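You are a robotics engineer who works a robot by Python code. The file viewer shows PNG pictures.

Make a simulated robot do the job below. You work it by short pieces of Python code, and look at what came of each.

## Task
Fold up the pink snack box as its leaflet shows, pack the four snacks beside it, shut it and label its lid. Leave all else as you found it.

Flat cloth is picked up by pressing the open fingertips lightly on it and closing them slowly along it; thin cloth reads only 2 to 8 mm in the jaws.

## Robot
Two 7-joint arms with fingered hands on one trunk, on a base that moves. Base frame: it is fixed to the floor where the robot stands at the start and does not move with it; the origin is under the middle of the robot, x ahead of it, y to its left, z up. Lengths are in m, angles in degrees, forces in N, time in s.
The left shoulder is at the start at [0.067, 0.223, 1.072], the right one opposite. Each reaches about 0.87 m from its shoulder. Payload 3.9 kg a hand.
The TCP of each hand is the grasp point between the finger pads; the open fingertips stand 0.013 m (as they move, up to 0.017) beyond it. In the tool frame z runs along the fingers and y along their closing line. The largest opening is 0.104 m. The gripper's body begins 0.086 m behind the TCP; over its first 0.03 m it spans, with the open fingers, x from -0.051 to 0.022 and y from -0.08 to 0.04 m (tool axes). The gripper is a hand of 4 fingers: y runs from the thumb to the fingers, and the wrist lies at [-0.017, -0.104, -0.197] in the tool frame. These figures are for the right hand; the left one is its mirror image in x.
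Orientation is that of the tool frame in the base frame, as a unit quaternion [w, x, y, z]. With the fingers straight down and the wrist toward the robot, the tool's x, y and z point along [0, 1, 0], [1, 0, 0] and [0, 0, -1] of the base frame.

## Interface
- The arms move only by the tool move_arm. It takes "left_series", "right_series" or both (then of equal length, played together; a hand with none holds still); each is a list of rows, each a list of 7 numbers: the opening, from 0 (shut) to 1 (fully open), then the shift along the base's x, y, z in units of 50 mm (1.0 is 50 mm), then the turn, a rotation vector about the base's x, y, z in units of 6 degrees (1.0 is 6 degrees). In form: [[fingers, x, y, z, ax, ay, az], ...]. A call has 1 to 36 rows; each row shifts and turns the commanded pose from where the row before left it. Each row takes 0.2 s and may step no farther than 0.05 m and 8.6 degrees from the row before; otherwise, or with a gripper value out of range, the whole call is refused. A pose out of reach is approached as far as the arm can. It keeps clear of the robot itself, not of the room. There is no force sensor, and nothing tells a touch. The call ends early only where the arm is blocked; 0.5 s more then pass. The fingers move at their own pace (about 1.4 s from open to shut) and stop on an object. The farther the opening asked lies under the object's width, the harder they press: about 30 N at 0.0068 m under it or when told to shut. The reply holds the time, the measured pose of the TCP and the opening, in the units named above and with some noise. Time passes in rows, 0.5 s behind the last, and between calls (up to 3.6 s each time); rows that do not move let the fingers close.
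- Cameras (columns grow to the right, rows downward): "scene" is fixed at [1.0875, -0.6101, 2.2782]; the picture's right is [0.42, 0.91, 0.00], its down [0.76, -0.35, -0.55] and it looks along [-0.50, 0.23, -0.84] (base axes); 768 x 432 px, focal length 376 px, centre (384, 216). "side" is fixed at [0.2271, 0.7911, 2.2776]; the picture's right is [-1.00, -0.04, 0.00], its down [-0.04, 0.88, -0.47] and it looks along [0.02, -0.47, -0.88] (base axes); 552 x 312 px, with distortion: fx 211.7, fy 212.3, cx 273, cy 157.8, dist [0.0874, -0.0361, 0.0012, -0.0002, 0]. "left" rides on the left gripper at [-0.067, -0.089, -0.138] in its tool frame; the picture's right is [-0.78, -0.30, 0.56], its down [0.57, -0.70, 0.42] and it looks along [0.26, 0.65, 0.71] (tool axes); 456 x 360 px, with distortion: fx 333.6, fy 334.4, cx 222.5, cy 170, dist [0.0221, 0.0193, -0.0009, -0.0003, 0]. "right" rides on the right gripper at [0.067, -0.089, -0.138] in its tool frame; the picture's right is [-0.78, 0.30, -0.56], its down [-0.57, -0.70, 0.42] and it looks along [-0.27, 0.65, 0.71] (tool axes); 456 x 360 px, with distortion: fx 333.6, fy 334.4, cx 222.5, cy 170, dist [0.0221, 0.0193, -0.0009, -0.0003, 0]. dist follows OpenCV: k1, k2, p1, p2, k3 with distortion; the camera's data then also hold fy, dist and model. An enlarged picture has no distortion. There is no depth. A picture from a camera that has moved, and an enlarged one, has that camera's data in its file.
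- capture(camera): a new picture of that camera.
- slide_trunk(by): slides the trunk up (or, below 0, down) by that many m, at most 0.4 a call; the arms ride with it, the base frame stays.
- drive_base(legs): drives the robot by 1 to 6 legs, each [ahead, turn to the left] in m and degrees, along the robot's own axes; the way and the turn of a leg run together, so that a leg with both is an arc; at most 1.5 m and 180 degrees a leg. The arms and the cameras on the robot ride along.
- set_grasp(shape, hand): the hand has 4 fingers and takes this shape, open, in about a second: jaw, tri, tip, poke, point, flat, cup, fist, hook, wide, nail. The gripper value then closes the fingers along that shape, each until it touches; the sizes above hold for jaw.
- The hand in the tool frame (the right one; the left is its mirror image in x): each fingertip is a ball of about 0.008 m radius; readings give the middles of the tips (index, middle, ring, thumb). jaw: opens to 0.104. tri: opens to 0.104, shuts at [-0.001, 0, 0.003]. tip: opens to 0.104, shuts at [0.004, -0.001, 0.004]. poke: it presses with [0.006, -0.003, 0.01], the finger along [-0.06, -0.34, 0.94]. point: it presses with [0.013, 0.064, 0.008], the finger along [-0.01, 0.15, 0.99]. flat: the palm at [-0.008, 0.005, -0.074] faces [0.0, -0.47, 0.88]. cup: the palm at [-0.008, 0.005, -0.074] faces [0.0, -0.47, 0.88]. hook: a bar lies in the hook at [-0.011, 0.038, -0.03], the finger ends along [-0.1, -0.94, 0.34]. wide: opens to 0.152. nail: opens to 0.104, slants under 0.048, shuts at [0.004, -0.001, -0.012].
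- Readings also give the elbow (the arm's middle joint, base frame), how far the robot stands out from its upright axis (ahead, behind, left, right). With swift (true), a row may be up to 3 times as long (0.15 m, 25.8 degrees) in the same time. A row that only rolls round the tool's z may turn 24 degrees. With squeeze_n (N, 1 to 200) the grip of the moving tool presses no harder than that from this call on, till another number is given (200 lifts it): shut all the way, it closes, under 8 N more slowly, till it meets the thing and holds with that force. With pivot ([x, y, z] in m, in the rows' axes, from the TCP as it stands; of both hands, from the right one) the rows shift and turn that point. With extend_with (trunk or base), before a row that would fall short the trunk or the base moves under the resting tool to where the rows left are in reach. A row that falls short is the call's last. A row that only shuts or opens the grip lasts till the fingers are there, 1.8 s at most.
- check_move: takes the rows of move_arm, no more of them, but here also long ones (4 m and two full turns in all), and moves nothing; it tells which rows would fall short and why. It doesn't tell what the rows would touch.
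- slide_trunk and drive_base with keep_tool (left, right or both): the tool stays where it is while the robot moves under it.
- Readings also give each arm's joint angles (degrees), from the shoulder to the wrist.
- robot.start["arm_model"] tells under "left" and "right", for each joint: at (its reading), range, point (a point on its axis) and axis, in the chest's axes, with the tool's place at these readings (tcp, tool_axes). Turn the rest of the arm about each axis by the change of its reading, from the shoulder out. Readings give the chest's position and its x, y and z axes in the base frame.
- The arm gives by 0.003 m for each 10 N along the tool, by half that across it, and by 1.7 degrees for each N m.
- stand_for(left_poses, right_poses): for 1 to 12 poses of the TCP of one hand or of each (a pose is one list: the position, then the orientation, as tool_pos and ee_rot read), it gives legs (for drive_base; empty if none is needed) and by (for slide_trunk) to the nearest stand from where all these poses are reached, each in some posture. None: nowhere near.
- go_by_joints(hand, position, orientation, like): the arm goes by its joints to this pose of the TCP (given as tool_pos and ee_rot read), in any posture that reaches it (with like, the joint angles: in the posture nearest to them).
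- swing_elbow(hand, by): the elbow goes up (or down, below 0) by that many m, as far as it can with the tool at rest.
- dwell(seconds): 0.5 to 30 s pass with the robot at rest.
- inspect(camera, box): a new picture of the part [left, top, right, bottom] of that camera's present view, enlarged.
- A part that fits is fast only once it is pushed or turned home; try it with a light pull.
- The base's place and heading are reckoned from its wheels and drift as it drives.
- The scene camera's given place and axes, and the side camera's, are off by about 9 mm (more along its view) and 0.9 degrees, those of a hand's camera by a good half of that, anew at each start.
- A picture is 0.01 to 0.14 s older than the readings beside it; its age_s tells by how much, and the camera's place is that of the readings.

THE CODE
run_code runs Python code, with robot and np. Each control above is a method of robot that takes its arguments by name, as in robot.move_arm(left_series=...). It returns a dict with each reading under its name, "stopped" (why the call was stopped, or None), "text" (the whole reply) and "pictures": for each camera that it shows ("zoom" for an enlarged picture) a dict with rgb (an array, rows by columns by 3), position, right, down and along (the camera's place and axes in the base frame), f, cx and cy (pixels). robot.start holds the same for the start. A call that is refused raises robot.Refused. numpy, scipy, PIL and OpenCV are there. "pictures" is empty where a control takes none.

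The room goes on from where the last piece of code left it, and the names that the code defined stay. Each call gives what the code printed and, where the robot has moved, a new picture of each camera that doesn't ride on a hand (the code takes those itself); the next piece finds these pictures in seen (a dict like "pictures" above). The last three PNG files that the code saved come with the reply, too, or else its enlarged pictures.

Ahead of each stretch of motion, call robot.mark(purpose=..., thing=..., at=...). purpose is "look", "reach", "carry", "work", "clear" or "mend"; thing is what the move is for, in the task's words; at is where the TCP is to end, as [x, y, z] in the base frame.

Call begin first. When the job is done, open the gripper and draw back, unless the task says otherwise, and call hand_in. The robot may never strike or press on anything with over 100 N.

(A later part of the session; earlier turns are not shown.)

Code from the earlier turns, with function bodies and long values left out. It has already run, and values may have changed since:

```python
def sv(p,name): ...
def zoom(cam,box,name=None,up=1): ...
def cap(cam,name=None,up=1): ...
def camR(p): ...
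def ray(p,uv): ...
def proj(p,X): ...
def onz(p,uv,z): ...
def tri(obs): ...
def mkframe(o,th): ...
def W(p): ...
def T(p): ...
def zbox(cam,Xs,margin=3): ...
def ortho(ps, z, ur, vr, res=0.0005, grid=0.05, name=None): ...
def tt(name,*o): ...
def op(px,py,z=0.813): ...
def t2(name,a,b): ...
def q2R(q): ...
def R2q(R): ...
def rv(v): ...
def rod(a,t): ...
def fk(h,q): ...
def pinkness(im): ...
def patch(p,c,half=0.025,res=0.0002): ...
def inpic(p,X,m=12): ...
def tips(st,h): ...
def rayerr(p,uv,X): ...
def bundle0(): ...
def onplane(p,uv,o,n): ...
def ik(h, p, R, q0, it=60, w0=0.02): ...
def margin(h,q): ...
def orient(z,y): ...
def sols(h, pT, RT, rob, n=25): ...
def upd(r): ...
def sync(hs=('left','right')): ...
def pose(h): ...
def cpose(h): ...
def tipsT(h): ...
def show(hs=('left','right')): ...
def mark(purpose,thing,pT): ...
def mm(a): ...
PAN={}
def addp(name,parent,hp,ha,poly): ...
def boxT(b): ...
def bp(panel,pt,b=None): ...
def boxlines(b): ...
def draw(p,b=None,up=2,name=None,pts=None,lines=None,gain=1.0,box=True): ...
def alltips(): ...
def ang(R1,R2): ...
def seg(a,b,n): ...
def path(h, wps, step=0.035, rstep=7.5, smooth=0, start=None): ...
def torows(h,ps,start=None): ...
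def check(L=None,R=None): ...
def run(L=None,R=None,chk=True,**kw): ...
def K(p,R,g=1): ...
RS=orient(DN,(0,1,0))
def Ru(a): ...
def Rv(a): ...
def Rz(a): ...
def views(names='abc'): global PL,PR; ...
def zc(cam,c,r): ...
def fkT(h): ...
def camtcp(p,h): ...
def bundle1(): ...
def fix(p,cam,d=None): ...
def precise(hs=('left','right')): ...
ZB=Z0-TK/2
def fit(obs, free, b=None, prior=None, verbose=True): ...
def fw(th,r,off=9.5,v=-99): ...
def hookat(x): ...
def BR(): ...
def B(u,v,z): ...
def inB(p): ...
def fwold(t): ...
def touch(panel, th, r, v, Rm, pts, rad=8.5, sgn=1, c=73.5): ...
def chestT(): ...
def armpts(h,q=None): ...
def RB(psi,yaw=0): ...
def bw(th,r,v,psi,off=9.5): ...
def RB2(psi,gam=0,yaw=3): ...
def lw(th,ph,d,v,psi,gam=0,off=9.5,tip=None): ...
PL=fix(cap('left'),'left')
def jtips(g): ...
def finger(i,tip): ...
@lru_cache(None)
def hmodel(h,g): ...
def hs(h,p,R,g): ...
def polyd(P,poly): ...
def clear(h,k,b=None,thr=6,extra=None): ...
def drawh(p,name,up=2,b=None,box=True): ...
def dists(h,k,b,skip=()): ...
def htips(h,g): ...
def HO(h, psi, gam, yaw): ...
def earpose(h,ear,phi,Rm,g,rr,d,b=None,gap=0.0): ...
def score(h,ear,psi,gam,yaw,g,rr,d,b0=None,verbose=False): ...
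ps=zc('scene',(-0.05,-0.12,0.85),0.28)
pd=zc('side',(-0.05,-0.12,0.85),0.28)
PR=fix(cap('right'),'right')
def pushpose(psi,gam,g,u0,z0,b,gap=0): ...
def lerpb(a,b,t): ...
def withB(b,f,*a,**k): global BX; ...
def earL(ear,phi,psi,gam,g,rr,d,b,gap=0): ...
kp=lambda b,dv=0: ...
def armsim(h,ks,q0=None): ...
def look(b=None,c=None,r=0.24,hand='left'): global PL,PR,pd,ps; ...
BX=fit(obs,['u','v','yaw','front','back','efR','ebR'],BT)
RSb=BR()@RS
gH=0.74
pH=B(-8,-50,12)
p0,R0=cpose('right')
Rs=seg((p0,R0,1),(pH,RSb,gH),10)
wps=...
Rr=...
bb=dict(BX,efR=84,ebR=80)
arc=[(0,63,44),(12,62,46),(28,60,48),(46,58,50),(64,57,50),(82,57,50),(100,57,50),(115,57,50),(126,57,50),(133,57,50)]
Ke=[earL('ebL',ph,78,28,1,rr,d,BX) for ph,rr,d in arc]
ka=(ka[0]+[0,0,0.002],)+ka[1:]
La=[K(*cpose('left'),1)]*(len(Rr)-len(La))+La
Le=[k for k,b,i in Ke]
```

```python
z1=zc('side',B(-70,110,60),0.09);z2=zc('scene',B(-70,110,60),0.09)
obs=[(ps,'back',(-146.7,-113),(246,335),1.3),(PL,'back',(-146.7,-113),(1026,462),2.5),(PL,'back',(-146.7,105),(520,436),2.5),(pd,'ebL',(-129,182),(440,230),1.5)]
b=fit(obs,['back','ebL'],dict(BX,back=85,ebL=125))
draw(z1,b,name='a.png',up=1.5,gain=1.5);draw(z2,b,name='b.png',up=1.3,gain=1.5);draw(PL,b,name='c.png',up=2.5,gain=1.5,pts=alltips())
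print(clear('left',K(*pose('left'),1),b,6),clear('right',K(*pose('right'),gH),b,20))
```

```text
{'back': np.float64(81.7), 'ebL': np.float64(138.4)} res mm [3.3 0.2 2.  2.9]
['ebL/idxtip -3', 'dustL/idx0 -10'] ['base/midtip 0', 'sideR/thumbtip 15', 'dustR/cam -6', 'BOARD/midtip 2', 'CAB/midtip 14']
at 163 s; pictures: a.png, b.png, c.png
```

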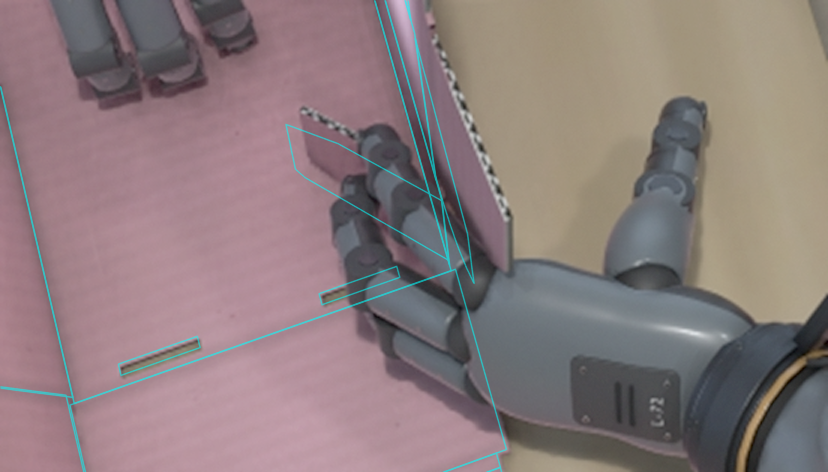

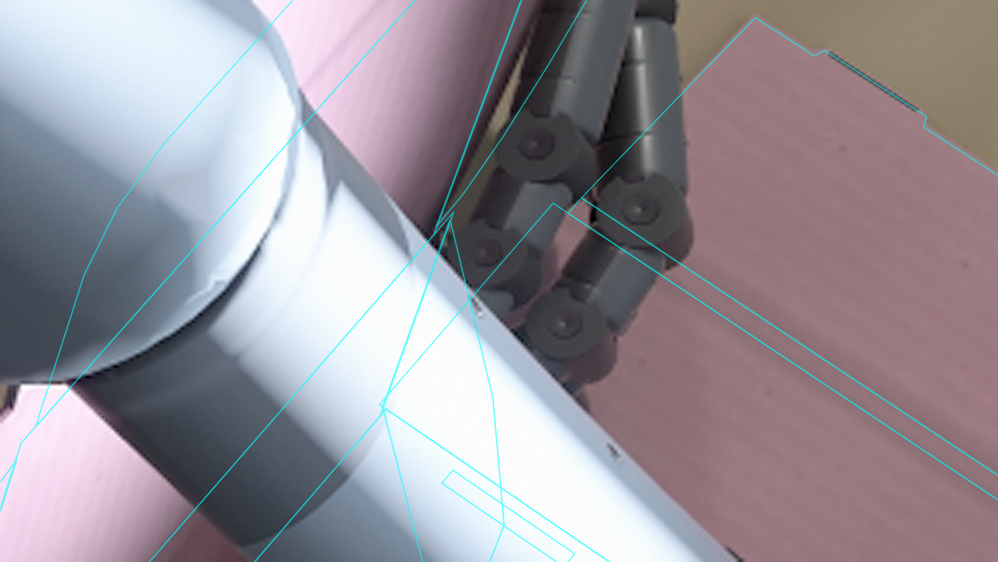

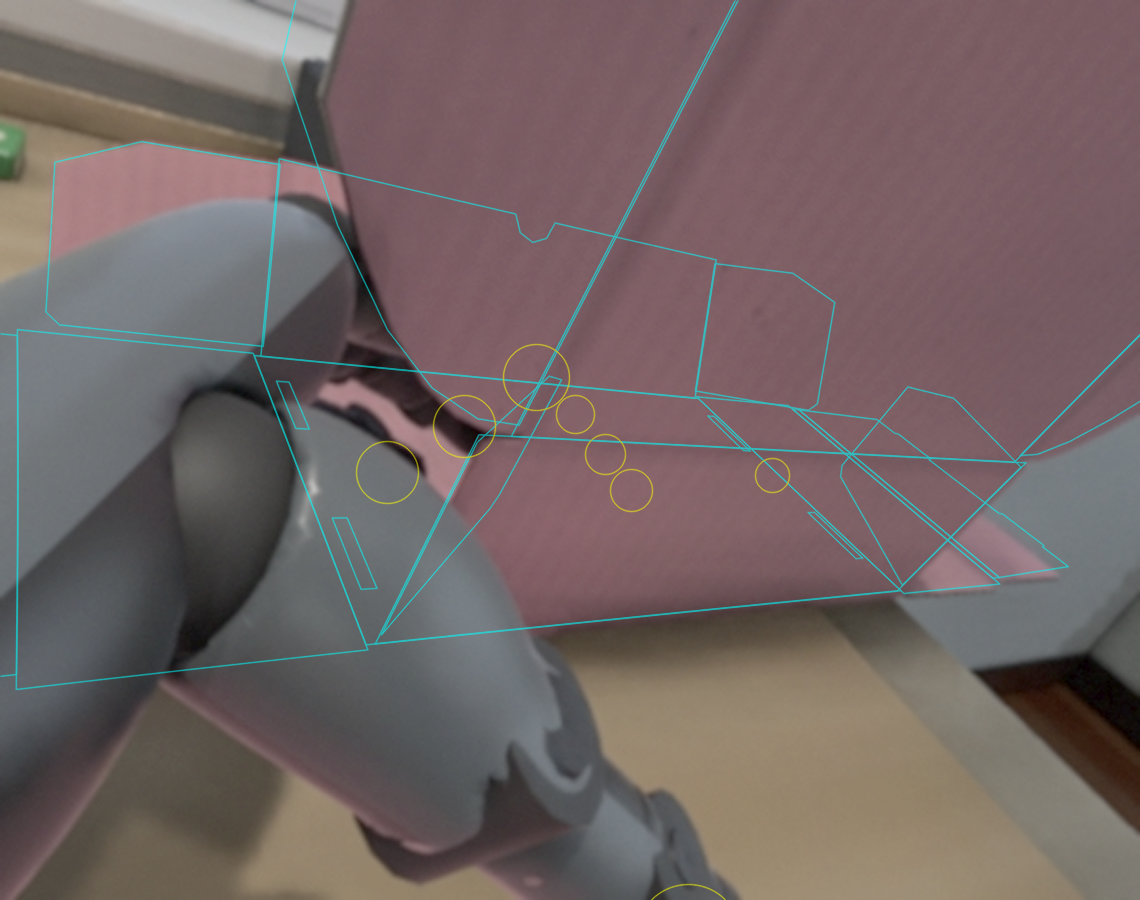

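```python
obs=[(ps,'back',(-146.7,-113),(246,335),1.3),(PL,'back',(-146.7,-113),(1026,462),2.5),(PL,'back',(-146.7,105),(520,436),2.5),(z1,'ebL',(-129,182),(302,110),1.5),(z1,'ebL',(-81,182),(308,160),1.5),(z1,'dustL',(-262,168.5),(510,217),1.5),(z1,'dustL',(-210,168.5),(511,270),1.5),(PL,'dustL',(-210,168.5),(324,95),2.5)]
b=fit(obs,['back','ebL','dustL','lid'],dict(BX,back=85,ebL=135))
z3=zc('side',B(-60,90,60),0.05)
draw(z3,b,name='a.png',up=1.5,gain=1.8,pts=alltips());draw(PR,b,name='b.png',up=2.5,gain=1.5,pts=alltips());draw(PL,b,name='c.png',up=2.5,gain=1.5,pts=alltips())
R_,t_=boxT(b)['ebL'];print(np.round((tipsT('left')-t_)@R_*1000,1))
print(clear('left',K(*pose('left'),1),b,6),clear('right',K(*pose('right'),gH),b,20))
```

```text
{'back': np.float64(81.8), 'ebL': np.float64(144.0), 'dustL': np.float64(-11.3), 'lid': np.float64(-0.6)} res mm [3.3 0.2 2.  1.9 2.3 0.5 0.7 2.1]
[[-148.1  142.5   -3.1]
 [-126.9  138.   -12.7]
 [-108.   128.2  -22.8]
 [-131.7   61.5   80.6]]
['ebL/idxtip -2', 'dustL/idx0 -2'] ['base/midtip 0', 'sideR/thumbtip 15', 'dustR/cam -5', 'BOARD/midtip 2', 'CAB/midtip 14']
at 163 s; pictures: a.png, b.png, c.png
```

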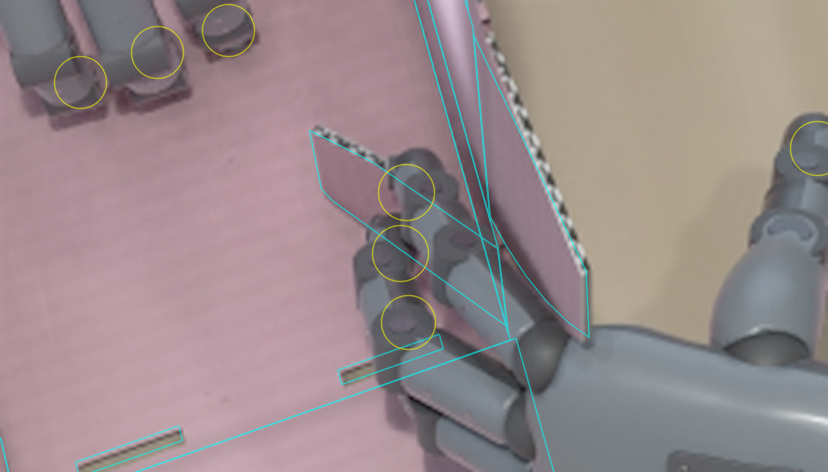

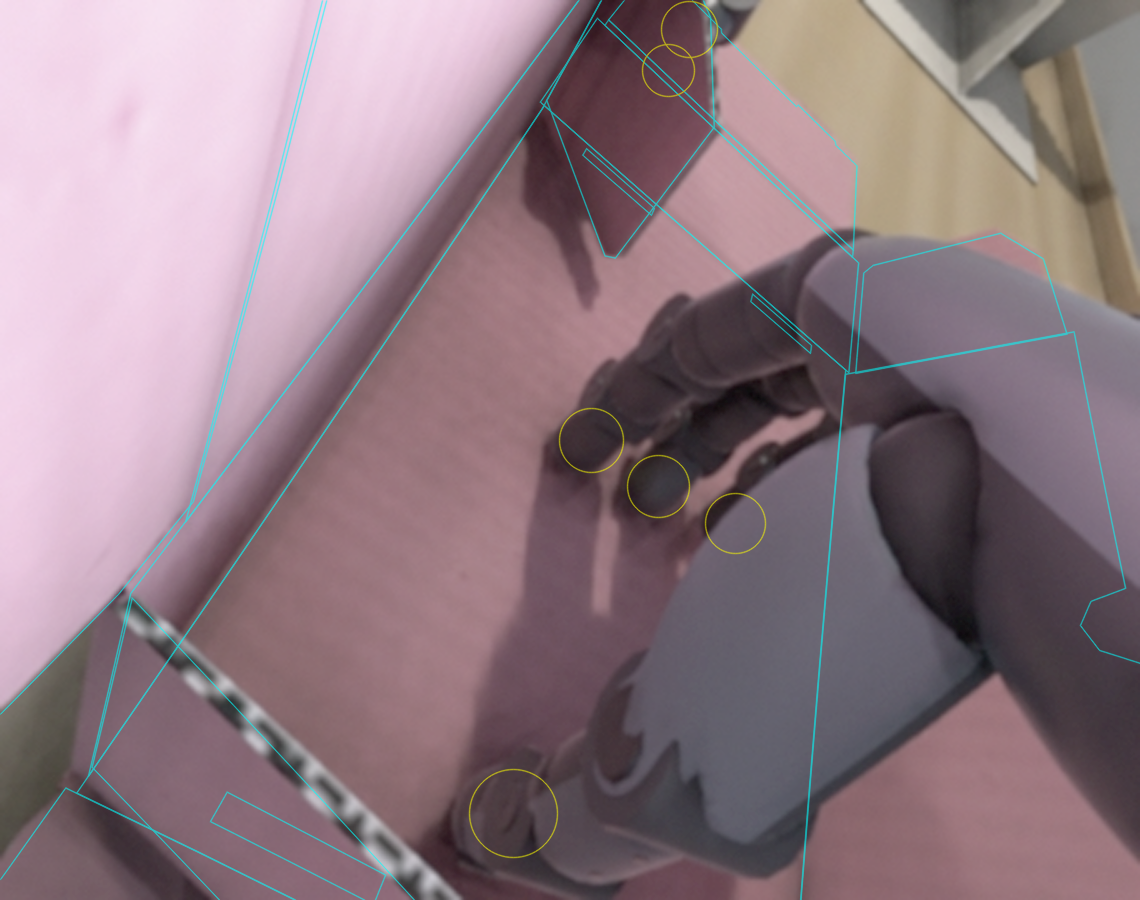

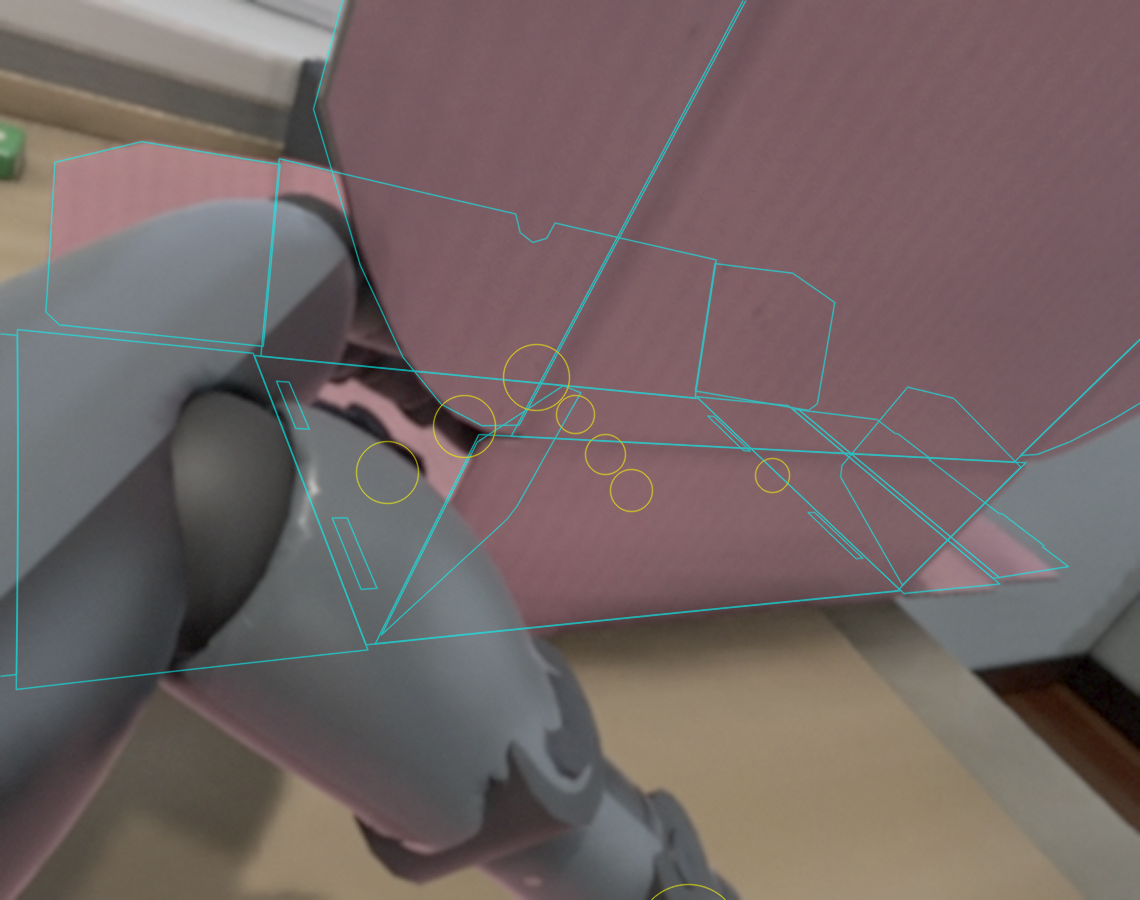

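```python
def byTip(h,i,pB,Rm,g): return K(B(*pB)-Rm@htips(h,g)[i],Rm,g)
bR=dict(BX,back=72,ebL=82)
rel=[((-50,103,52),85,1),((-44,114,51),92,1),((-42,130,51),99,0.95),((-40,152,52),105,0.85),((-22,180,54),110,0.7),((10,203,54),112,0.55),((48,214,52),112,0.4),((84,214,48),112,0.4),((108,202,42),112,0.4)]
Lr=[byTip('left',1,p,HO('left',psi,28,0),g) for p,psi,g in rel]
kf0=earL('efL',0,112,28,0.4,58,48,BX,gap=5)[0]
print(np.round(inB(kf0[0]+kf0[1]@htips('left',0.4)[1])))
Lr+=[((Lr[-1][0]+kf0[0])/2+[0.004,0,0.001],kf0[1],0.4),kf0]
for k in Lr: print(np.round(inB(k[0])),clear('left',k,bR,8))
arcF=[(0,58,48,65),(12,58,48,68),(28,56,50,70),(46,54,50,71),(64,52,50,71),(82,52,50,70),(100,52,50,69),(115,52,50,68),(126,52,50,67),(133,52,50,66)]
Kf=[earL('efL',ph,112,28,0.4,rr,d,dict(bR,front=th)) for ph,rr,d,th in arcF]
for k,b_,i in Kf: print(np.round(inB(k[0])),clear('left',k,b_,8,extra=K(*pose('right'),gH)))
for q,e,P in armsim('left',Lr+[k for k,_,_ in Kf])[::3]: print(np.round(q),round(e,4),np.round(P[3],2),np.round(P[5],2))
```

```text
[104. 148.  29.]
[-111.  104.   59.] ['ebL/ringtip -8']
[-104.  112.   65.] ['ebL/mid2 -8']
[-97. 124.  71.] ['ebL/idxtip -9']
[-88. 144.  76.] []
[-60. 172.  79.] []
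[-20. 195.  77.] []
[ 25. 208.  73.] []
[ 61. 208.  69.] []
[ 85. 196.  63.] []
[ 87. 169.  57.] []
[ 81. 142.  50.] ['efL/ringtip 6', 'BOARD/ringtip 8']
[ 77. 142.  52.] ['efL/ringtip 1', 'BOARD/ringtip 10']
[ 65. 164.  58.] ['efL/idxtip 0']
[ 49. 163.  61.] ['efL/idxtip 1']
[ 34. 156.  64.] ['efL/idxtip 1']
[ 22. 145.  66.] ['efL/idxtip 1']
[ 16. 131.  69.] ['efL/idxtip 0', 'ebL/thumb2 4']
[ 15. 115.  70.] ['efL/idxtip 1', 'ebL/thumb2 4']
[ 18. 102.  70.] ['efL/idxtip 1']
[22. 93. 69.] ['efL/idxtip 1']
[26. 88. 69.] ['efL/idxtip 0']
[-21.  15.   0. 126.  71. -57.  12.] 0.0 [-0.6   0.15  0.93] [-0.25  0.17  0.94]
[-16.  18.   3. 127.  60. -66.  40.] 0.0 [-0.57  0.16  0.93] [-0.23  0.2   0.99]
[  6.  24.   7. 102.  64. -70.  43.] 0.0 [-0.45  0.2   0.94] [-0.11  0.26  1.  ]
[ 17.  22.   2.  89.  60. -65.  42.] 0.0 [-0.4   0.18  0.95] [-0.05  0.22  0.98]
[ 12.  21.   2.  95.  59. -66.  44.] 0.0 [-0.42  0.18  0.95] [-0.07  0.21  0.98]
[  5.  20.   1. 107.  56. -67.  48.] 0.0 [-0.46  0.17  0.93] [-0.11  0.19  0.99]
[  4.  17.  -4. 110.  49. -66.  53.] 0.0 [-0.46  0.16  0.93] [-0.12  0.15  1.  ]
at 163 s; pictures: none, as the robot has not moved
```

```python
def earI(ear,phi,psi,gam,g,rr,d,b,gap=0):
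    Rm=HO('left',psi,gam,0);b=dict(b);b[ear]=phi;R,t=boxT(b)[ear];su=1 if ear[1]=='f' else -1
    P=(htips('left',g)[:3]@Rm.T)@R*1000
    x=np.array([su*(73.5+rr)-P[0,0],112.5+d-P[0,1],-9.5-gap-P[:,2].max()])
    return (R@x/1000+t,Rm,g),b
kf0=earI('efL',0,112,28,0.4,58,40,BX,gap=5)[0]
Lr=[byTip('left',1,p,HO('left',psi,28,0),g) for p,psi,g in rel]
Lr+=[((Lr[-1][0]+kf0[0])/2+[0.005,0,0.001],kf0[1],0.4),kf0]
print([clear('left',k,bR,6) for k in Lr[3:]])
mark('reach','left front ear of the pink snack box',Lr[-1][0])
ok=run(L=Lr);show(('left',));look(bR)
```

```text
[[], [], [], [], [], [], [], ['efL/ringtip 6', 'BOARD/ringtip 8']]
t 166.1 stopped None robot [0.1648, 0.0657, 22.0] chest [0.1615, 0.0655, 1.2014]
left jaw p [0.0532 0.0441 0.8639] err mm [1.6 0.7 0.3] rot err [ 0.4 -0.2 -0.3] w 0.0415 q [15.3, 20.9, 0.2, 90.6, 58.6, -64.2, 42.9] elb [-0.4   0.17  0.95]
   tips [[83.6, 42.3, 860.1], [76.2, 50.4, 843.5], [67.3, 63.5, 828.1], [26.7, 36.5, 872.5]]
at 166 s; pictures: scene, side, a.png, b.png, c.png
```

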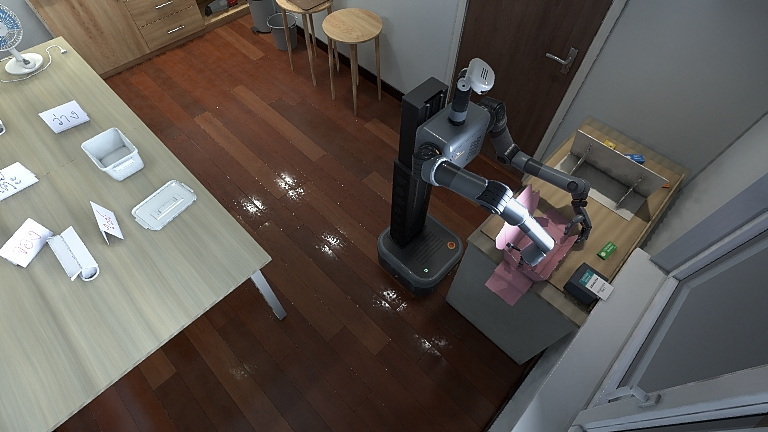

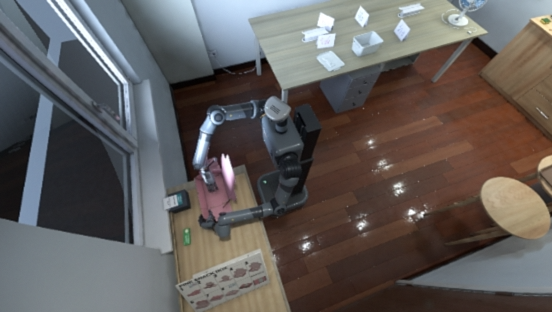

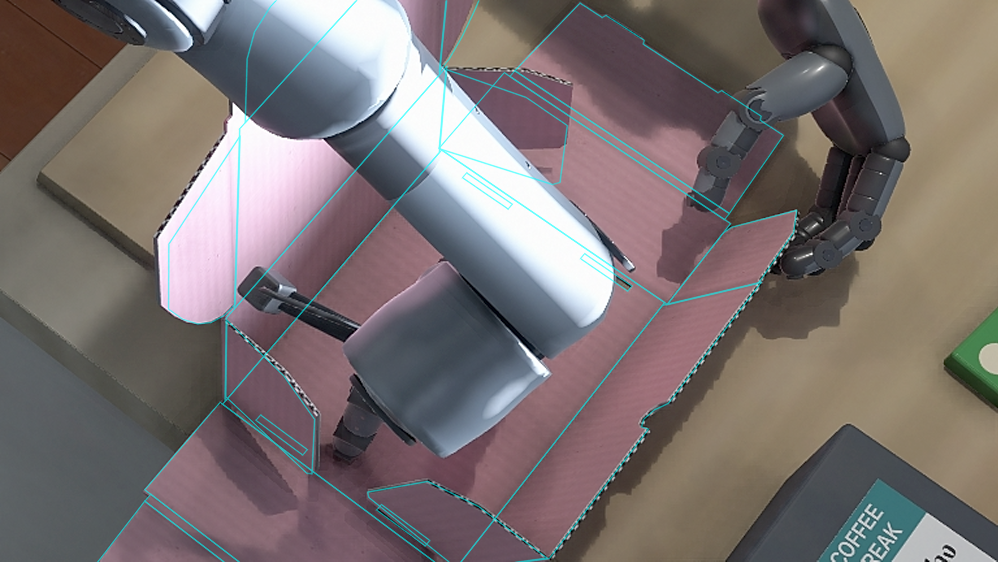

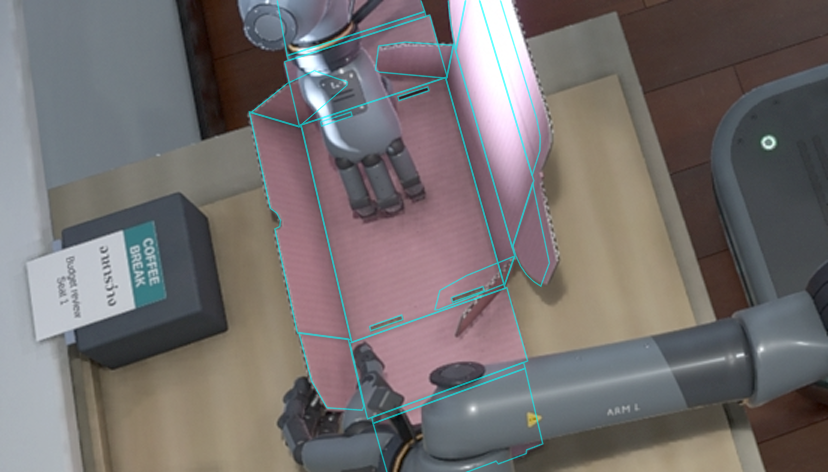

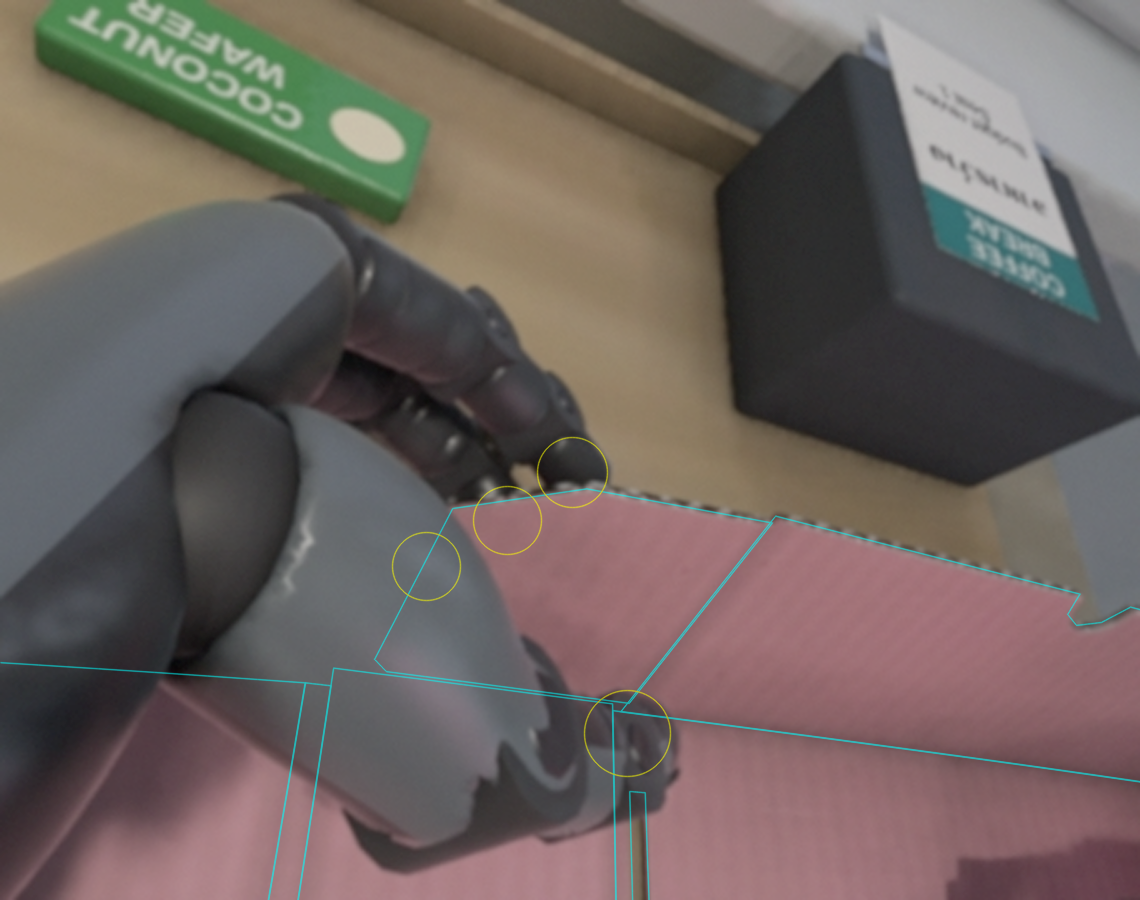

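```python
obs=[(ps,'back',(-146.7,-113),(226,320),1.3),(ps,'ebL',(-129,182),(572,85),1.3),(pd,'ebL',(-129,182),(457,335),1.5),(ps,'ebR',(-129,-182),(318,413),1.3),(ps,'dustR',(-262,-168.5),(157,238),1.3),(pd,'dustL',(-262,168.5),(557,262),1.5),(PL,'efL',(129,182),(453,508),2.5),(PL,'front',(146.5,113),(775,517),2.5)]
BX=fit(obs,['back','ebL','ebR','front'],dict(BX,back=70,ebL=60))
def two(h,pI,pTh,gam):
    # hand pose with index tip and thumb tip at given table points, z about horizontal, pitched down by gam
    d=pI-pTh;L=np.linalg.norm(d);gs=np.linspace(0,1,101);Ls=[np.linalg.norm(htips(h,g)[0]-htips(h,g)[3]) for g in gs]
    g=float(np.interp(L,Ls,gs));t=htips(h,g);e=t[0]-t[3]
    zt=BR()@np.array([0,-np.cos(np.radians(gam)) if h=='left' else np.cos(np.radians(gam)),-np.sin(np.radians(gam))])
    def fr(a,b):
        a=a/np.linalg.norm(a);b=b-a*(a@b);b/=np.linalg.norm(b);return np.c_[a,b,np.cross(a,b)]
    Rm=fr(d,zt)@fr(e,np.array([0,0,1.])).T
    return K(pI-Rm@t[0],Rm,g)
def pf(phi,rr,d,th): return bp('efL',(73.5+rr,112.5+d,-9.5),dict(BX,efL=phi,front=th))
def pb(phi,rr,d,th,off=9.5): return bp('ebL',(-73.5-rr,112.5+d,-off),dict(BX,ebL=phi,back=th))
for phi,rr,d,th in arcF: print(phi,np.round(inB(pf(phi,rr,d,th))))
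for phi in (50,58,70,85,100,115): print(phi,np.round(inB(pb(phi,46,48,70))))
print(np.round(inB(bp('ebL',[(-129,182),(-81,182),(-141.5,158)]))));print(np.round(inB(tipsT('left'))))
```

```text
{'back': np.float64(71.0), 'ebL': np.float64(52.3), 'ebR': np.float64(75.2), 'front': np.float64(65.5)} res mm [ 2.2  3.8 14.9  0.1  3.1  3.5  0.2  0.2]
0 [107. 160.  49.]
12 [ 95. 161.  54.]
28 [ 78. 161.  58.]
46 [ 63. 154.  61.]
64 [ 52. 143.  62.]
82 [ 46. 129.  65.]
100 [ 45. 113.  67.]
115 [ 47. 100.  67.]
126 [51. 91. 66.]
133 [55. 85. 65.]
50 [-60. 151.  54.]
58 [-56. 146.  55.]
70 [-50. 138.  58.]
85 [-45. 126.  59.]
100 [-43. 114.  60.]
115 [-45. 101.  59.]
[[-40. 155.  70.]
 [-24. 155.  25.]
 [-62. 140.  76.]]
[[113. 153.  47.]
 [106. 161.  30.]
 [ 97. 175.  15.]
 [ 56. 148.  59.]]
at 166 s; pictures: none, as the robot has not moved
```

```python
obs=[(ps,'back',(-146.7,-113),(226,320),1.3),(ps,'ebL',(-129,182),(572,85),1.3),(ps,'ebL',(-81,182),(563,147),1.3),(pd,'ebL',(-81,182),(457,335),1.5),(ps,'ebR',(-129,-182),(318,413),1.3),(ps,'dustR',(-262,-168.5),(157,238),1.3),(pd,'dustL',(-262,168.5),(557,262),1.5)]
BX=fit(obs,['back','ebL','ebR'],BX)
st=[((109,154,49),(41,155,64),0,None),((103,158,52),(22,165,68),6,None),((94,162,55),(-1,171,68),14,None),((80,163,59),(-29,173,64),27,None),((65,156,61),(-48,164,58),44,None),((53,144,62),(-54,150,56),63,55),((46,129,64),(-49,135,57),82,73),((45,113,65),(-44,121,58),100,91),((47,100,65),(-43,110,58),115,104),((51,91,64),(-45,102,58),126,114),((55,85,63),(-47,97,58),133,119)]
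Lf=[two('left',B(*a),B(*c),28) for a,c,_,_ in st]
prev=K(*cpose('left'),0.4)
for k,(a,c,f,bk) in zip(Lf,st):
    b_=dict(BX,efL=f,ebL=bk or BX['ebL'],front=68)
    print(np.round(inB(k[0])),round(k[2],2),'rot',round(ang(prev[1],k[1]),1),clear('left',k,b_,6,extra=K(*pose('right'),gH)));prev=k
```

```text
{'back': np.float64(70.3), 'ebL': np.float64(56.8), 'ebR': np.float64(75.2)} res mm [2.9 0.6 3.6 2.8 0.8 1.  1.6]
[ 74. 159.  54.] 0.51 rot 6.4 ['efL/idxtip 6', 'BOARD/ringtip 9']
[ 62. 166.  57.] 0.64 rot 4.9 ['efL/idxtip 4', 'BOARD/ringtip 10']
[ 46. 171.  58.] 0.77 rot 4.0 ['efL/idxtip 1']
[ 26. 173.  58.] 0.9 rot 5.5 ['efL/idxtip -1']
[  9. 165.  55.] 0.94 rot 4.4 ['efL/idxtip -1']
[ -0. 152.  55.] 0.88 rot 1.8 ['efL/idxtip -0', 'ebL/thumbtip 0']
[ -1. 137.  57.] 0.77 rot 0.7 ['efL/idxtip 0', 'ebL/thumbtip 0']
[  1. 122.  58.] 0.71 rot 1.4 ['efL/idxtip 0', 'ebL/thumbtip 0']
[  3. 110.  58.] 0.72 rot 1.2 ['efL/idxtip 0', 'ebL/thumbtip 0']
[  4. 101.  57.] 0.78 rot 0.8 ['efL/idxtip -0', 'ebL/thumbtip 0']
[ 5. 96. 57.] 0.84 rot 0.7 ['efL/idxtip -1', 'ebL/thumbtip -1']
at 166 s; pictures: none, as the robot has not moved
```

```python
gs=[0.52,0.64,0.77,0.9,0.94,0.88,0.77,0.71,0.71,0.77,0.83]
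Lf=[(k[0],k[1],g) for k,g in zip(Lf,gs)]
mark('work','left ears of the pink snack box, fold them in',Lf[-1][0])
ok=run(L=Lf);show(('left',));look(dict(BX,efL=133,ebL=119))
```

```text
t 168.8 stopped None robot [0.1648, 0.0657, 22.0] chest [0.1614, 0.0654, 1.2014]
left jaw p [-0.0237 -0.0156  0.8703] err mm [0.6 0.9 0.1] rot err [ 0.2 -0.4  0. ] w 0.0882 q [2.5, 16.6, -1.0, 105.5, 66.1, -60.9, 22.0] elb [-0.46  0.15  0.93]
   tips [[28.6, -27.3, 877.1], [26.2, -15.2, 856.0], [25.7, -1.6, 837.3], [-79.0, -16.5, 871.2]]
at 169 s; pictures: scene, side, a.png, b.png, c.png
```

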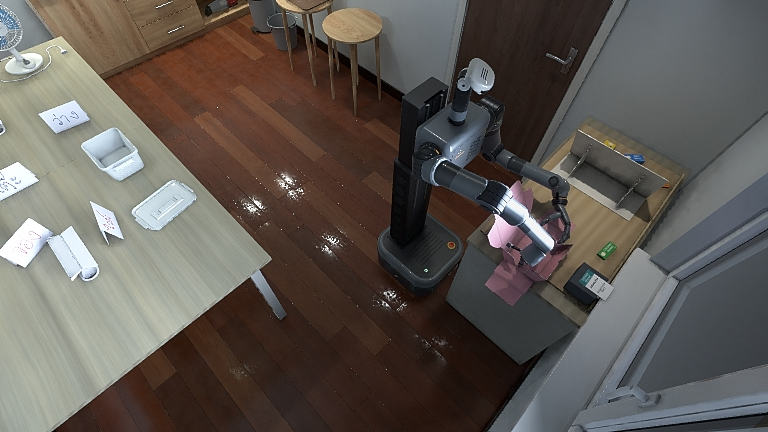

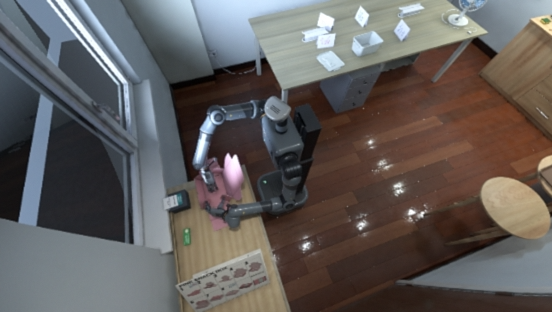

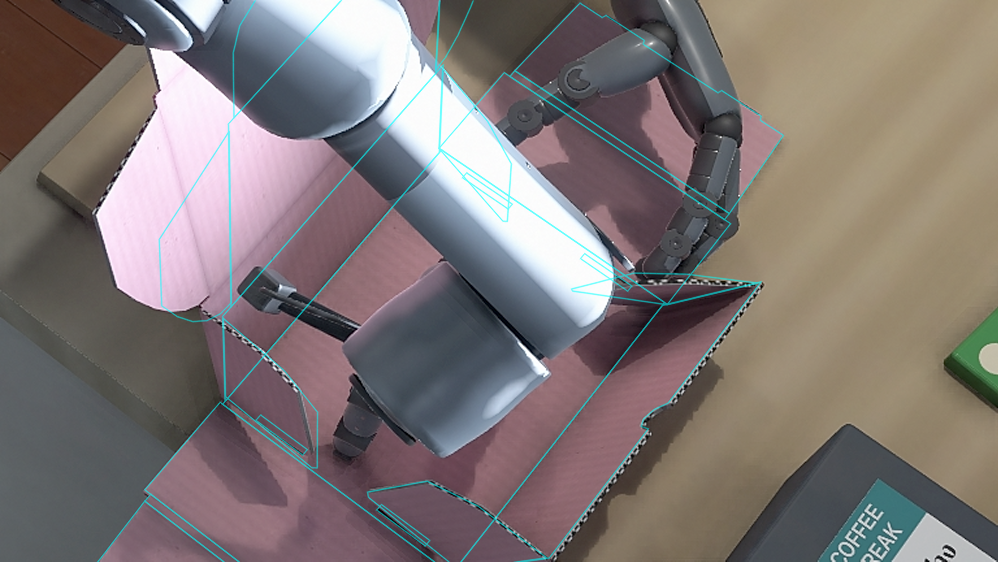

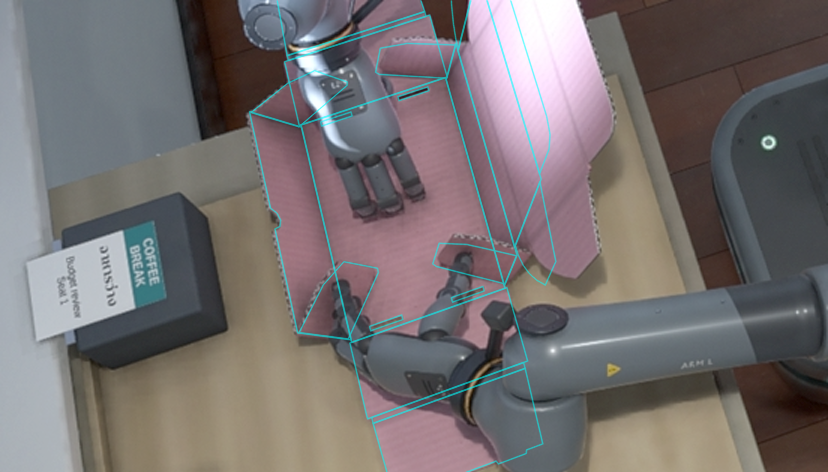

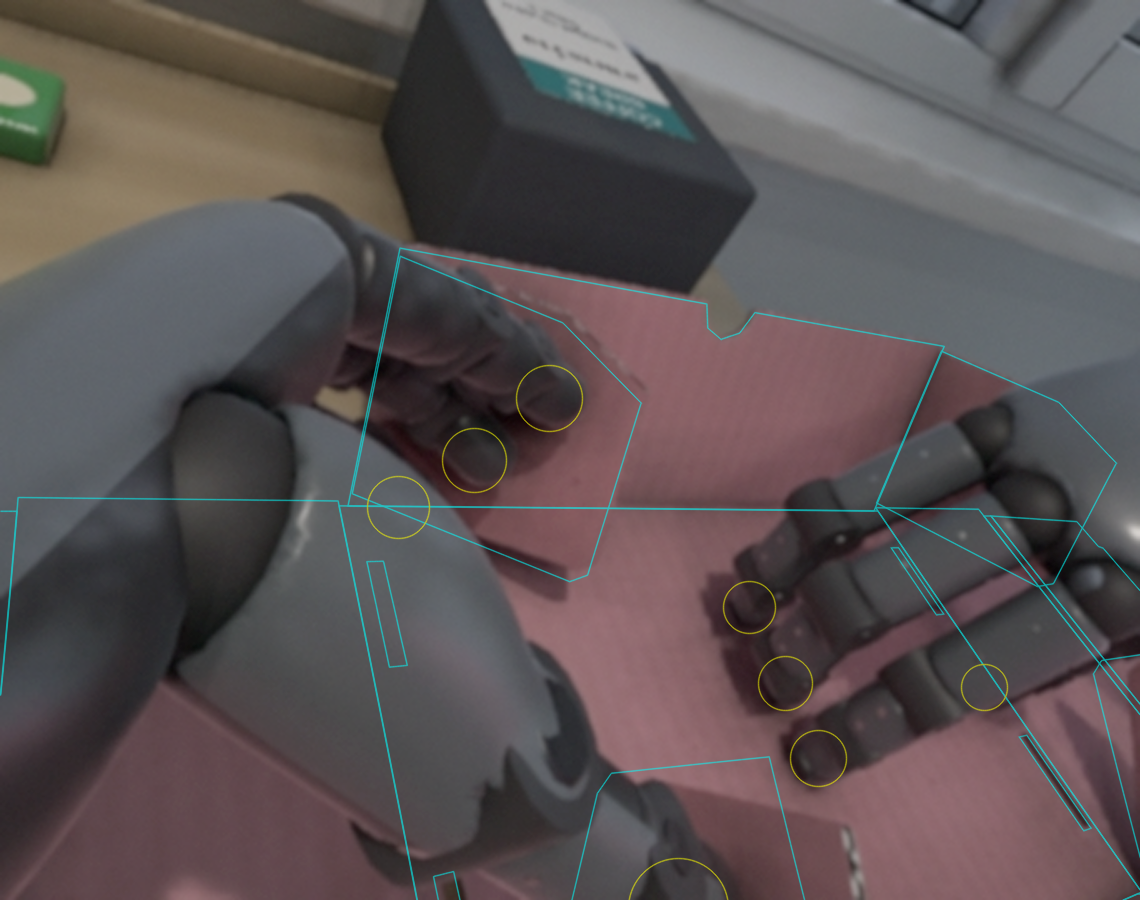

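```python
def seesaw(th,b=None):
    b=dict(b or BX);e=np.array([b['u'],-0.177,0.8125]);c=np.array([b['u'],b['v'],ZB]);c2=e+Ru(th)@(c-e)
    b.update(v=c2[1],z=c2[2],roll=th,sideR=max(0,(th-9.3)*3.3));return b
bA=dict(BX,back=61,front=64,efL=77,ebL=72)
bS=seesaw(12,bA)
print(np.round(inB(bp('inL',[(0,266.3),(0,243)],bS))))
res=[]
for psi in (70,80,90,100,110):
  for gam in (12,16,20,25,30):
    for g in (0.1,0.35,0.6):
      Rm=HO('left',psi,gam,-30);k=byTip('left',0,(0,236,60),Rm,g);C,r,N=hs('left',*k)
      dz=(C[:,2]-r).min()-0.8125-0.004;k=(k[0]-[0,0,dz],Rm,g);D,N=dists('left',k,bS)
      res.append((round(D['inL'].min(),1),N[D['inL'].argmin()],psi,gam,g,round(60-dz*1000,1),N[(C[:,2]-r).argmin()]))
res.sort(key=lambda t:-t[0])
for x in res[:14]: print(x)
```

```text
[[ -0. 259.  69.]
 [ -0. 236.  64.]]
(np.float64(3.1), 'thumb0', 90, 12, 0.1, np.float64(47.3), 'ringtip')
(np.float64(2.7), 'idx1', 110, 12, 0.6, np.float64(51.4), 'ring2')
(np.float64(1.6), 'idx1', 90, 12, 0.35, np.float64(49.8), 'ringtip')
(np.float64(1.6), 'thumbtip', 110, 16, 0.6, np.float64(49.5), 'ring2')
(np.float64(1.4), 'idx1', 80, 16, 0.1, np.float64(45.9), 'ringtip')
(np.float64(0.9), 'idx1', 80, 20, 0.1, np.float64(44.8), 'ringtip')
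(np.float64(0.9), 'idx1', 90, 16, 0.35, np.float64(48.9), 'ringtip')
(np.float64(0.4), 'idx1', 90, 20, 0.35, np.float64(47.7), 'ringtip')
(np.float64(-0.1), 'thumb0', 90, 16, 0.1, np.float64(46.4), 'ringtip')
(np.float64(-0.1), 'thumbtip', 110, 20, 0.6, np.float64(47.9), 'ringtip')
(np.float64(-0.4), 'idx1', 80, 25, 0.1, np.float64(43.2), 'ringtip')
(np.float64(-0.6), 'idx1', 80, 16, 0.35, np.float64(48.2), 'ringtip')
(np.float64(-0.7), 'thumb0', 90, 25, 0.35, np.float64(46.1), 'ringtip')
(np.float64(-0.9), 'idx1', 70, 20, 0.1, np.float64(43.8), 'wrist')
at 169 s; pictures: none, as the robot has not moved
```

```python
def chain(al,b1,b2,S='L',b=None): 
    b=dict(b or BX);b.update({'side'+S:al,'top'+S:b1,'in'+S:b2});return b
def onIn(h,b,rho,u,Rm,g,S='L',gap=0):
    # index tip over (u,rho) of the inner wall, nearest finger sphere touching its outer face
    sv=1 if S=='L' else -1;R,t=boxT(b)['in'+S];P=htips(h,g)[0]@Rm.T@R*1000
    x=np.array([u-P[0],sv*(195+rho)-P[1],-9.5-P[2]-25]);k=K(R@x/1000+t,Rm,g)
    C,r,N=hs(h,*k);fi=np.array([n.startswith(('idx','mid','ring')) for n in N]);Q=(C-t)@R
    for _ in range(12):
        d=(polyd(Q,PAN['in'+S][3])-r-0.0015)[fi].min()-gap/1000;Q[:,2]+=d;x[2]+=d*1000
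    return K(R@x/1000+t,Rm,g)
def cgrip(h,b,rho,rt,u,S='L',tg=0):
    # fingertips on the inner wall at rho, thumb on the side wall at rt (tg = thumb stand-off)
    sv=1 if S=='L' else -1
    F=inB(bp('in'+S,(0,sv*(195+rho),-9.3),b));Th=inB(bp('side'+S,(0,sv*(115.5+rt),-9.3-tg),b))
    d=np.array([-(F[1]-Th[1])*sv,F[2]-Th[2]]);L=np.linalg.norm(d)
    gs=np.linspace(0,1,101);E=[(jtips(g)[:2].mean(0)-jtips(g)[3])[1:]*1000 for g in gs];g=float(np.interp(L,[np.linalg.norm(e) for e in E],gs));e=E[int(round(g*100))]
    gam=np.degrees(np.arctan2(d[0],d[1])-np.arctan2(e[1],e[0]));Rm=HO(h,0,gam,0)
    tp=htips(h,g)[:2].mean(0);return K(B(u,F[1],F[2])-Rm@(tp*[0,1,1]),Rm,g),gam
KF=[(22,3,3,48,90,20,-28,.35),(27,4,4,48,85,20,-25,.35),(33,6,5,47,78,20,-22,.35),(38,8,7,47,71,21,-19,.35),(44,10,9,46,64,21,-16,.35),(49,13,11,45,56,22,-13,.39),(54,15,13,45,48,23,-11,.39),(58,18,15,44,40,24,-8,.43),(62,20,17,44,32,25,-6,.43),(66,22,19,43,24,26,-4,.47),(70,24,21,43,16,27,-2,.52),(74,26,23,42,8,28,0,.57)]
Lu=[];Bu=[]
for i,(al,b1,b2,rho,psi,gam,yw,g) in enumerate(KF):
    b_=chain(al,b1,b2,b=bA);e=max(77,90-np.degrees(np.arcsin(min(1,(3+33/np.tan(np.radians(al)))/69))));b_.update(efL=e,ebL=max(72,e))
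    k=onIn('left',b_,rho,np.interp(i,[0,11],[-5,-27]),HO('left',psi,gam,yw),g);Lu.append(k);Bu.append(b_)
    print(np.round(inB(k[0])),clear('left',k,b_,6))
CF=[(79,29,26,42,50,3),(84,33,30,42,49,0),(88,40,37,42,48,0),(90,48,46,43,47,0),(90,56,55,44,46,0),(90,63,63,45,44,0),(90,70,71,46,41,0),(90,76,78,47,37,0),(90,80,84,48,33,0),(90,84,88,49,30,0),(90,87,90,50,27,0)]
Lc=[];Bc=[]
for al,b1,b2,rho,rt,tg in CF:
    b_=chain(al,b1,b2,b=dict(bA,efL=90,ebL=90));k,gam=cgrip('left',b_,rho,rt,-15,tg=tg);Lc.append(k);Bc.append(b_)
    print(al+b1+b2,round(gam),round(k[2],2),np.round(inB(k[0])),clear('left',k,b_,5,extra=K(*pose('right'),gH)))
for q,e,P in armsim('left',Lu+Lc)[::3]: print(np.round(q),round(e,4),np.round(P[3],2),np.round(P[5],2))
```

```text
[-31. 230.  37.] ['inL/thumb2 -5', 'BOARD/ringtip 0']
[-33. 227.  47.] ['inL/idxtip 1']
[-34. 221.  58.] ['inL/idxtip 0']
[-34. 215.  67.] ['inL/idxtip 1']
[-34. 206.  76.] ['inL/idxtip 1']
[-35. 196.  81.] ['inL/idxtip 0']
[-34. 187.  86.] ['inL/idxtip 0']
[-33. 178.  87.] ['inL/idxtip 0']
[-30. 169.  90.] ['inL/idxtip 1']
[-28. 159.  89.] ['inL/idxtip 1']
[-26. 150.  88.] ['inL/midtip 1']
[-22. 142.  86.] ['inL/midtip 1']
134 24 0.56 [-15. 124.  82.] ['sideL/thumbtip 3', 'inL/midtip -0']
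147 31 0.55 [-15. 113.  80.] ['sideL/thumbtip 0', 'inL/midtip 0']
165 44 0.53 [-15. 103.  75.] ['sideL/thumbtip 0', 'inL/midtip 0']
184 56 0.5 [-15.  98.  68.] ['ebL/thumbtip 4', 'sideL/thumbtip 0', 'inL/midtip 0']
201 66 0.45 [-15.  97.  61.] ['ebL/thumbtip 4', 'sideL/thumbtip 0', 'inL/idxtip 0']
216 75 0.4 [-15.  97.  54.] ['ebL/thumbtip 4', 'sideL/thumbtip 0', 'inL/idxtip 0']
231 83 0.33 [-15.  99.  47.] ['ebL/thumbtip 3', 'sideL/thumbtip 0', 'inL/idxtip 0']
244 88 0.26 [-15. 103.  40.] ['ebL/thumbtip 3', 'sideL/thumbtip 0', 'inL/idxtip 0']
254 91 0.2 [-15. 106.  35.] ['ebL/thumbtip 4', 'sideL/thumbtip 0', 'inL/idxtip 0']
262 93 0.14 [-15. 109.  32.] ['ebL/thumbtip 5', 'sideL/thumbtip 0', 'inL/idxtip 0']
267 93 0.1 [-15. 111.  29.] ['sideL/thumbtip 0', 'inL/idxtip 0']
[-18.   8.  11. 115.  65. -43.  22.] 0.0001 [-0.58  0.12  0.92] [-0.25  0.23  0.9 ]
[-14.  15.  15. 110.  92. -50.  -8.] 0.0 [-0.56  0.16  0.93] [-0.22  0.26  0.9 ]
[ -5.  17.  18. 100. 107. -67. -37.] 0.0 [-0.51  0.17  0.93] [-0.17  0.27  0.9 ]
[  8.  18.  17.  85. 113. -85. -61.] 0.0 [-0.44  0.17  0.94] [-0.1   0.27  0.9 ]
[  23.   18.   14.   64.  115. -102.  -86.] 0.0001 [-0.37  0.16  0.96] [-0.03  0.23  0.88]
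[ 19.  24.   0.  89.  95. -90. -71.] 0.0001 [-0.38  0.18  0.96] [-0.03  0.18  0.99]
[ 23.  29. -14.  98.  75. -89. -57.] 0.0 [-0.37  0.2   0.98] [-0.03  0.11  1.04]
[ 25.  30. -20.  98.  67. -90. -54.] 0.0002 [-0.36  0.2   0.99] [-0.03  0.09  1.05]
at 169 s; pictures: none, as the robot has not moved
```

```python
Rpre=HO('left',90,20,-30)
kin=byTip('left',0,(0,238,48.5),Rpre,0.35);kout=byTip('left',0,(-14,284,50),Rpre,0.35)
p0,R0=cpose('left');Rm_=seg((p0,R0,0.83),kout,4)
Ll=path('left',[(p0+BR()@[0,0.014,0],R0,0.76),(p0+BR()@[0,0.04,0.001],R0,0.69),(p0+BR()@[-0.006,0.08,0.004],Rm_[0][1],0.58),(p0+BR()@[-0.02,0.125,0.004],Rm_[1][1],0.47),(p0+BR()@[-0.035,0.16,0],Rm_[2][1],0.35),kout],step=0.045,rstep=8.5)
print([clear('left',k,bA,5) for k in Ll[1:]])
print(clear('left',kout,bS,10))
pc,Rc=cpose('right');pc=np.array([pc[0],pc[1],0.8277]);Rc=Ru(0.7)@Rc;E=np.array([0,-0.177,0.8125])
def rock(th,pre,tilt=0):
    m=pc+Rc@htips('right',gH)[1];Rt=Rv(tilt)@Rc;p=m-Rt@htips('right',gH)[1]-[0,0,pre/1000]
    return K(E+Ru(th)@(p-E),Ru(th)@Rt,gH)
Rr=[K(*cpose('right'),gH)]*(len(Ll)-1)+[rock(0,6),rock(2,5),rock(5,5),rock(8,5),rock(10.5,5),rock(12,5)]
print(np.round(Rr[-1][0],4),len(Ll))
mark('work','pink snack box, rock it so the left side wall lifts off the board',Rr[-1][0])
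ok=run(Ll,Rr);show();look(bS,c=(-0.04,-0.03,0.85))
```

```text
[['efL/idxtip -8', 'ebL/thumbtip -4'], [], [], [], [], [], [], [], ['BOARD/ringtip 6']]
['BOARD/ringtip 6']
[-0.0349 -0.1649  0.8255] 10
t 173.1 stopped None robot [0.1648, 0.0657, 22.1] chest [0.163, 0.0669, 1.2026]
left jaw p [-0.071   0.1639  0.8568] err mm [0.1 0.2 0.5] rot err [ 0.4  0.  -0.1] w 0.0369 q [-18.4, 11.4, 16.6, 114.4, 70.8, -44.1, 21.1] elb [-0.58  0.14  0.92]
   tips [[-45.8, 170.5, 864.1], [-48.6, 177.3, 844.9], [-53.0, 186.9, 826.7], [-93.5, 149.0, 856.0]]
right jaw p [-0.0357 -0.1627  0.8306] err mm [-0.9  2.2  5.1] rot err [-0.7 -0.  -0.3] w 0.0796 q [99.3, 33.9, -129.6, 75.1, -156.4, -37.1, -113.0] elb [-0.21 -0.41  1.27]
   tips [[-47.4, -117.0, 836.2], [-25.4, -117.0, 835.8], [-2.5, -116.9, 840.3], [-35.7, -208.5, 818.1]]
at 173 s; pictures: scene, side, a.png, b.png, c.png
```

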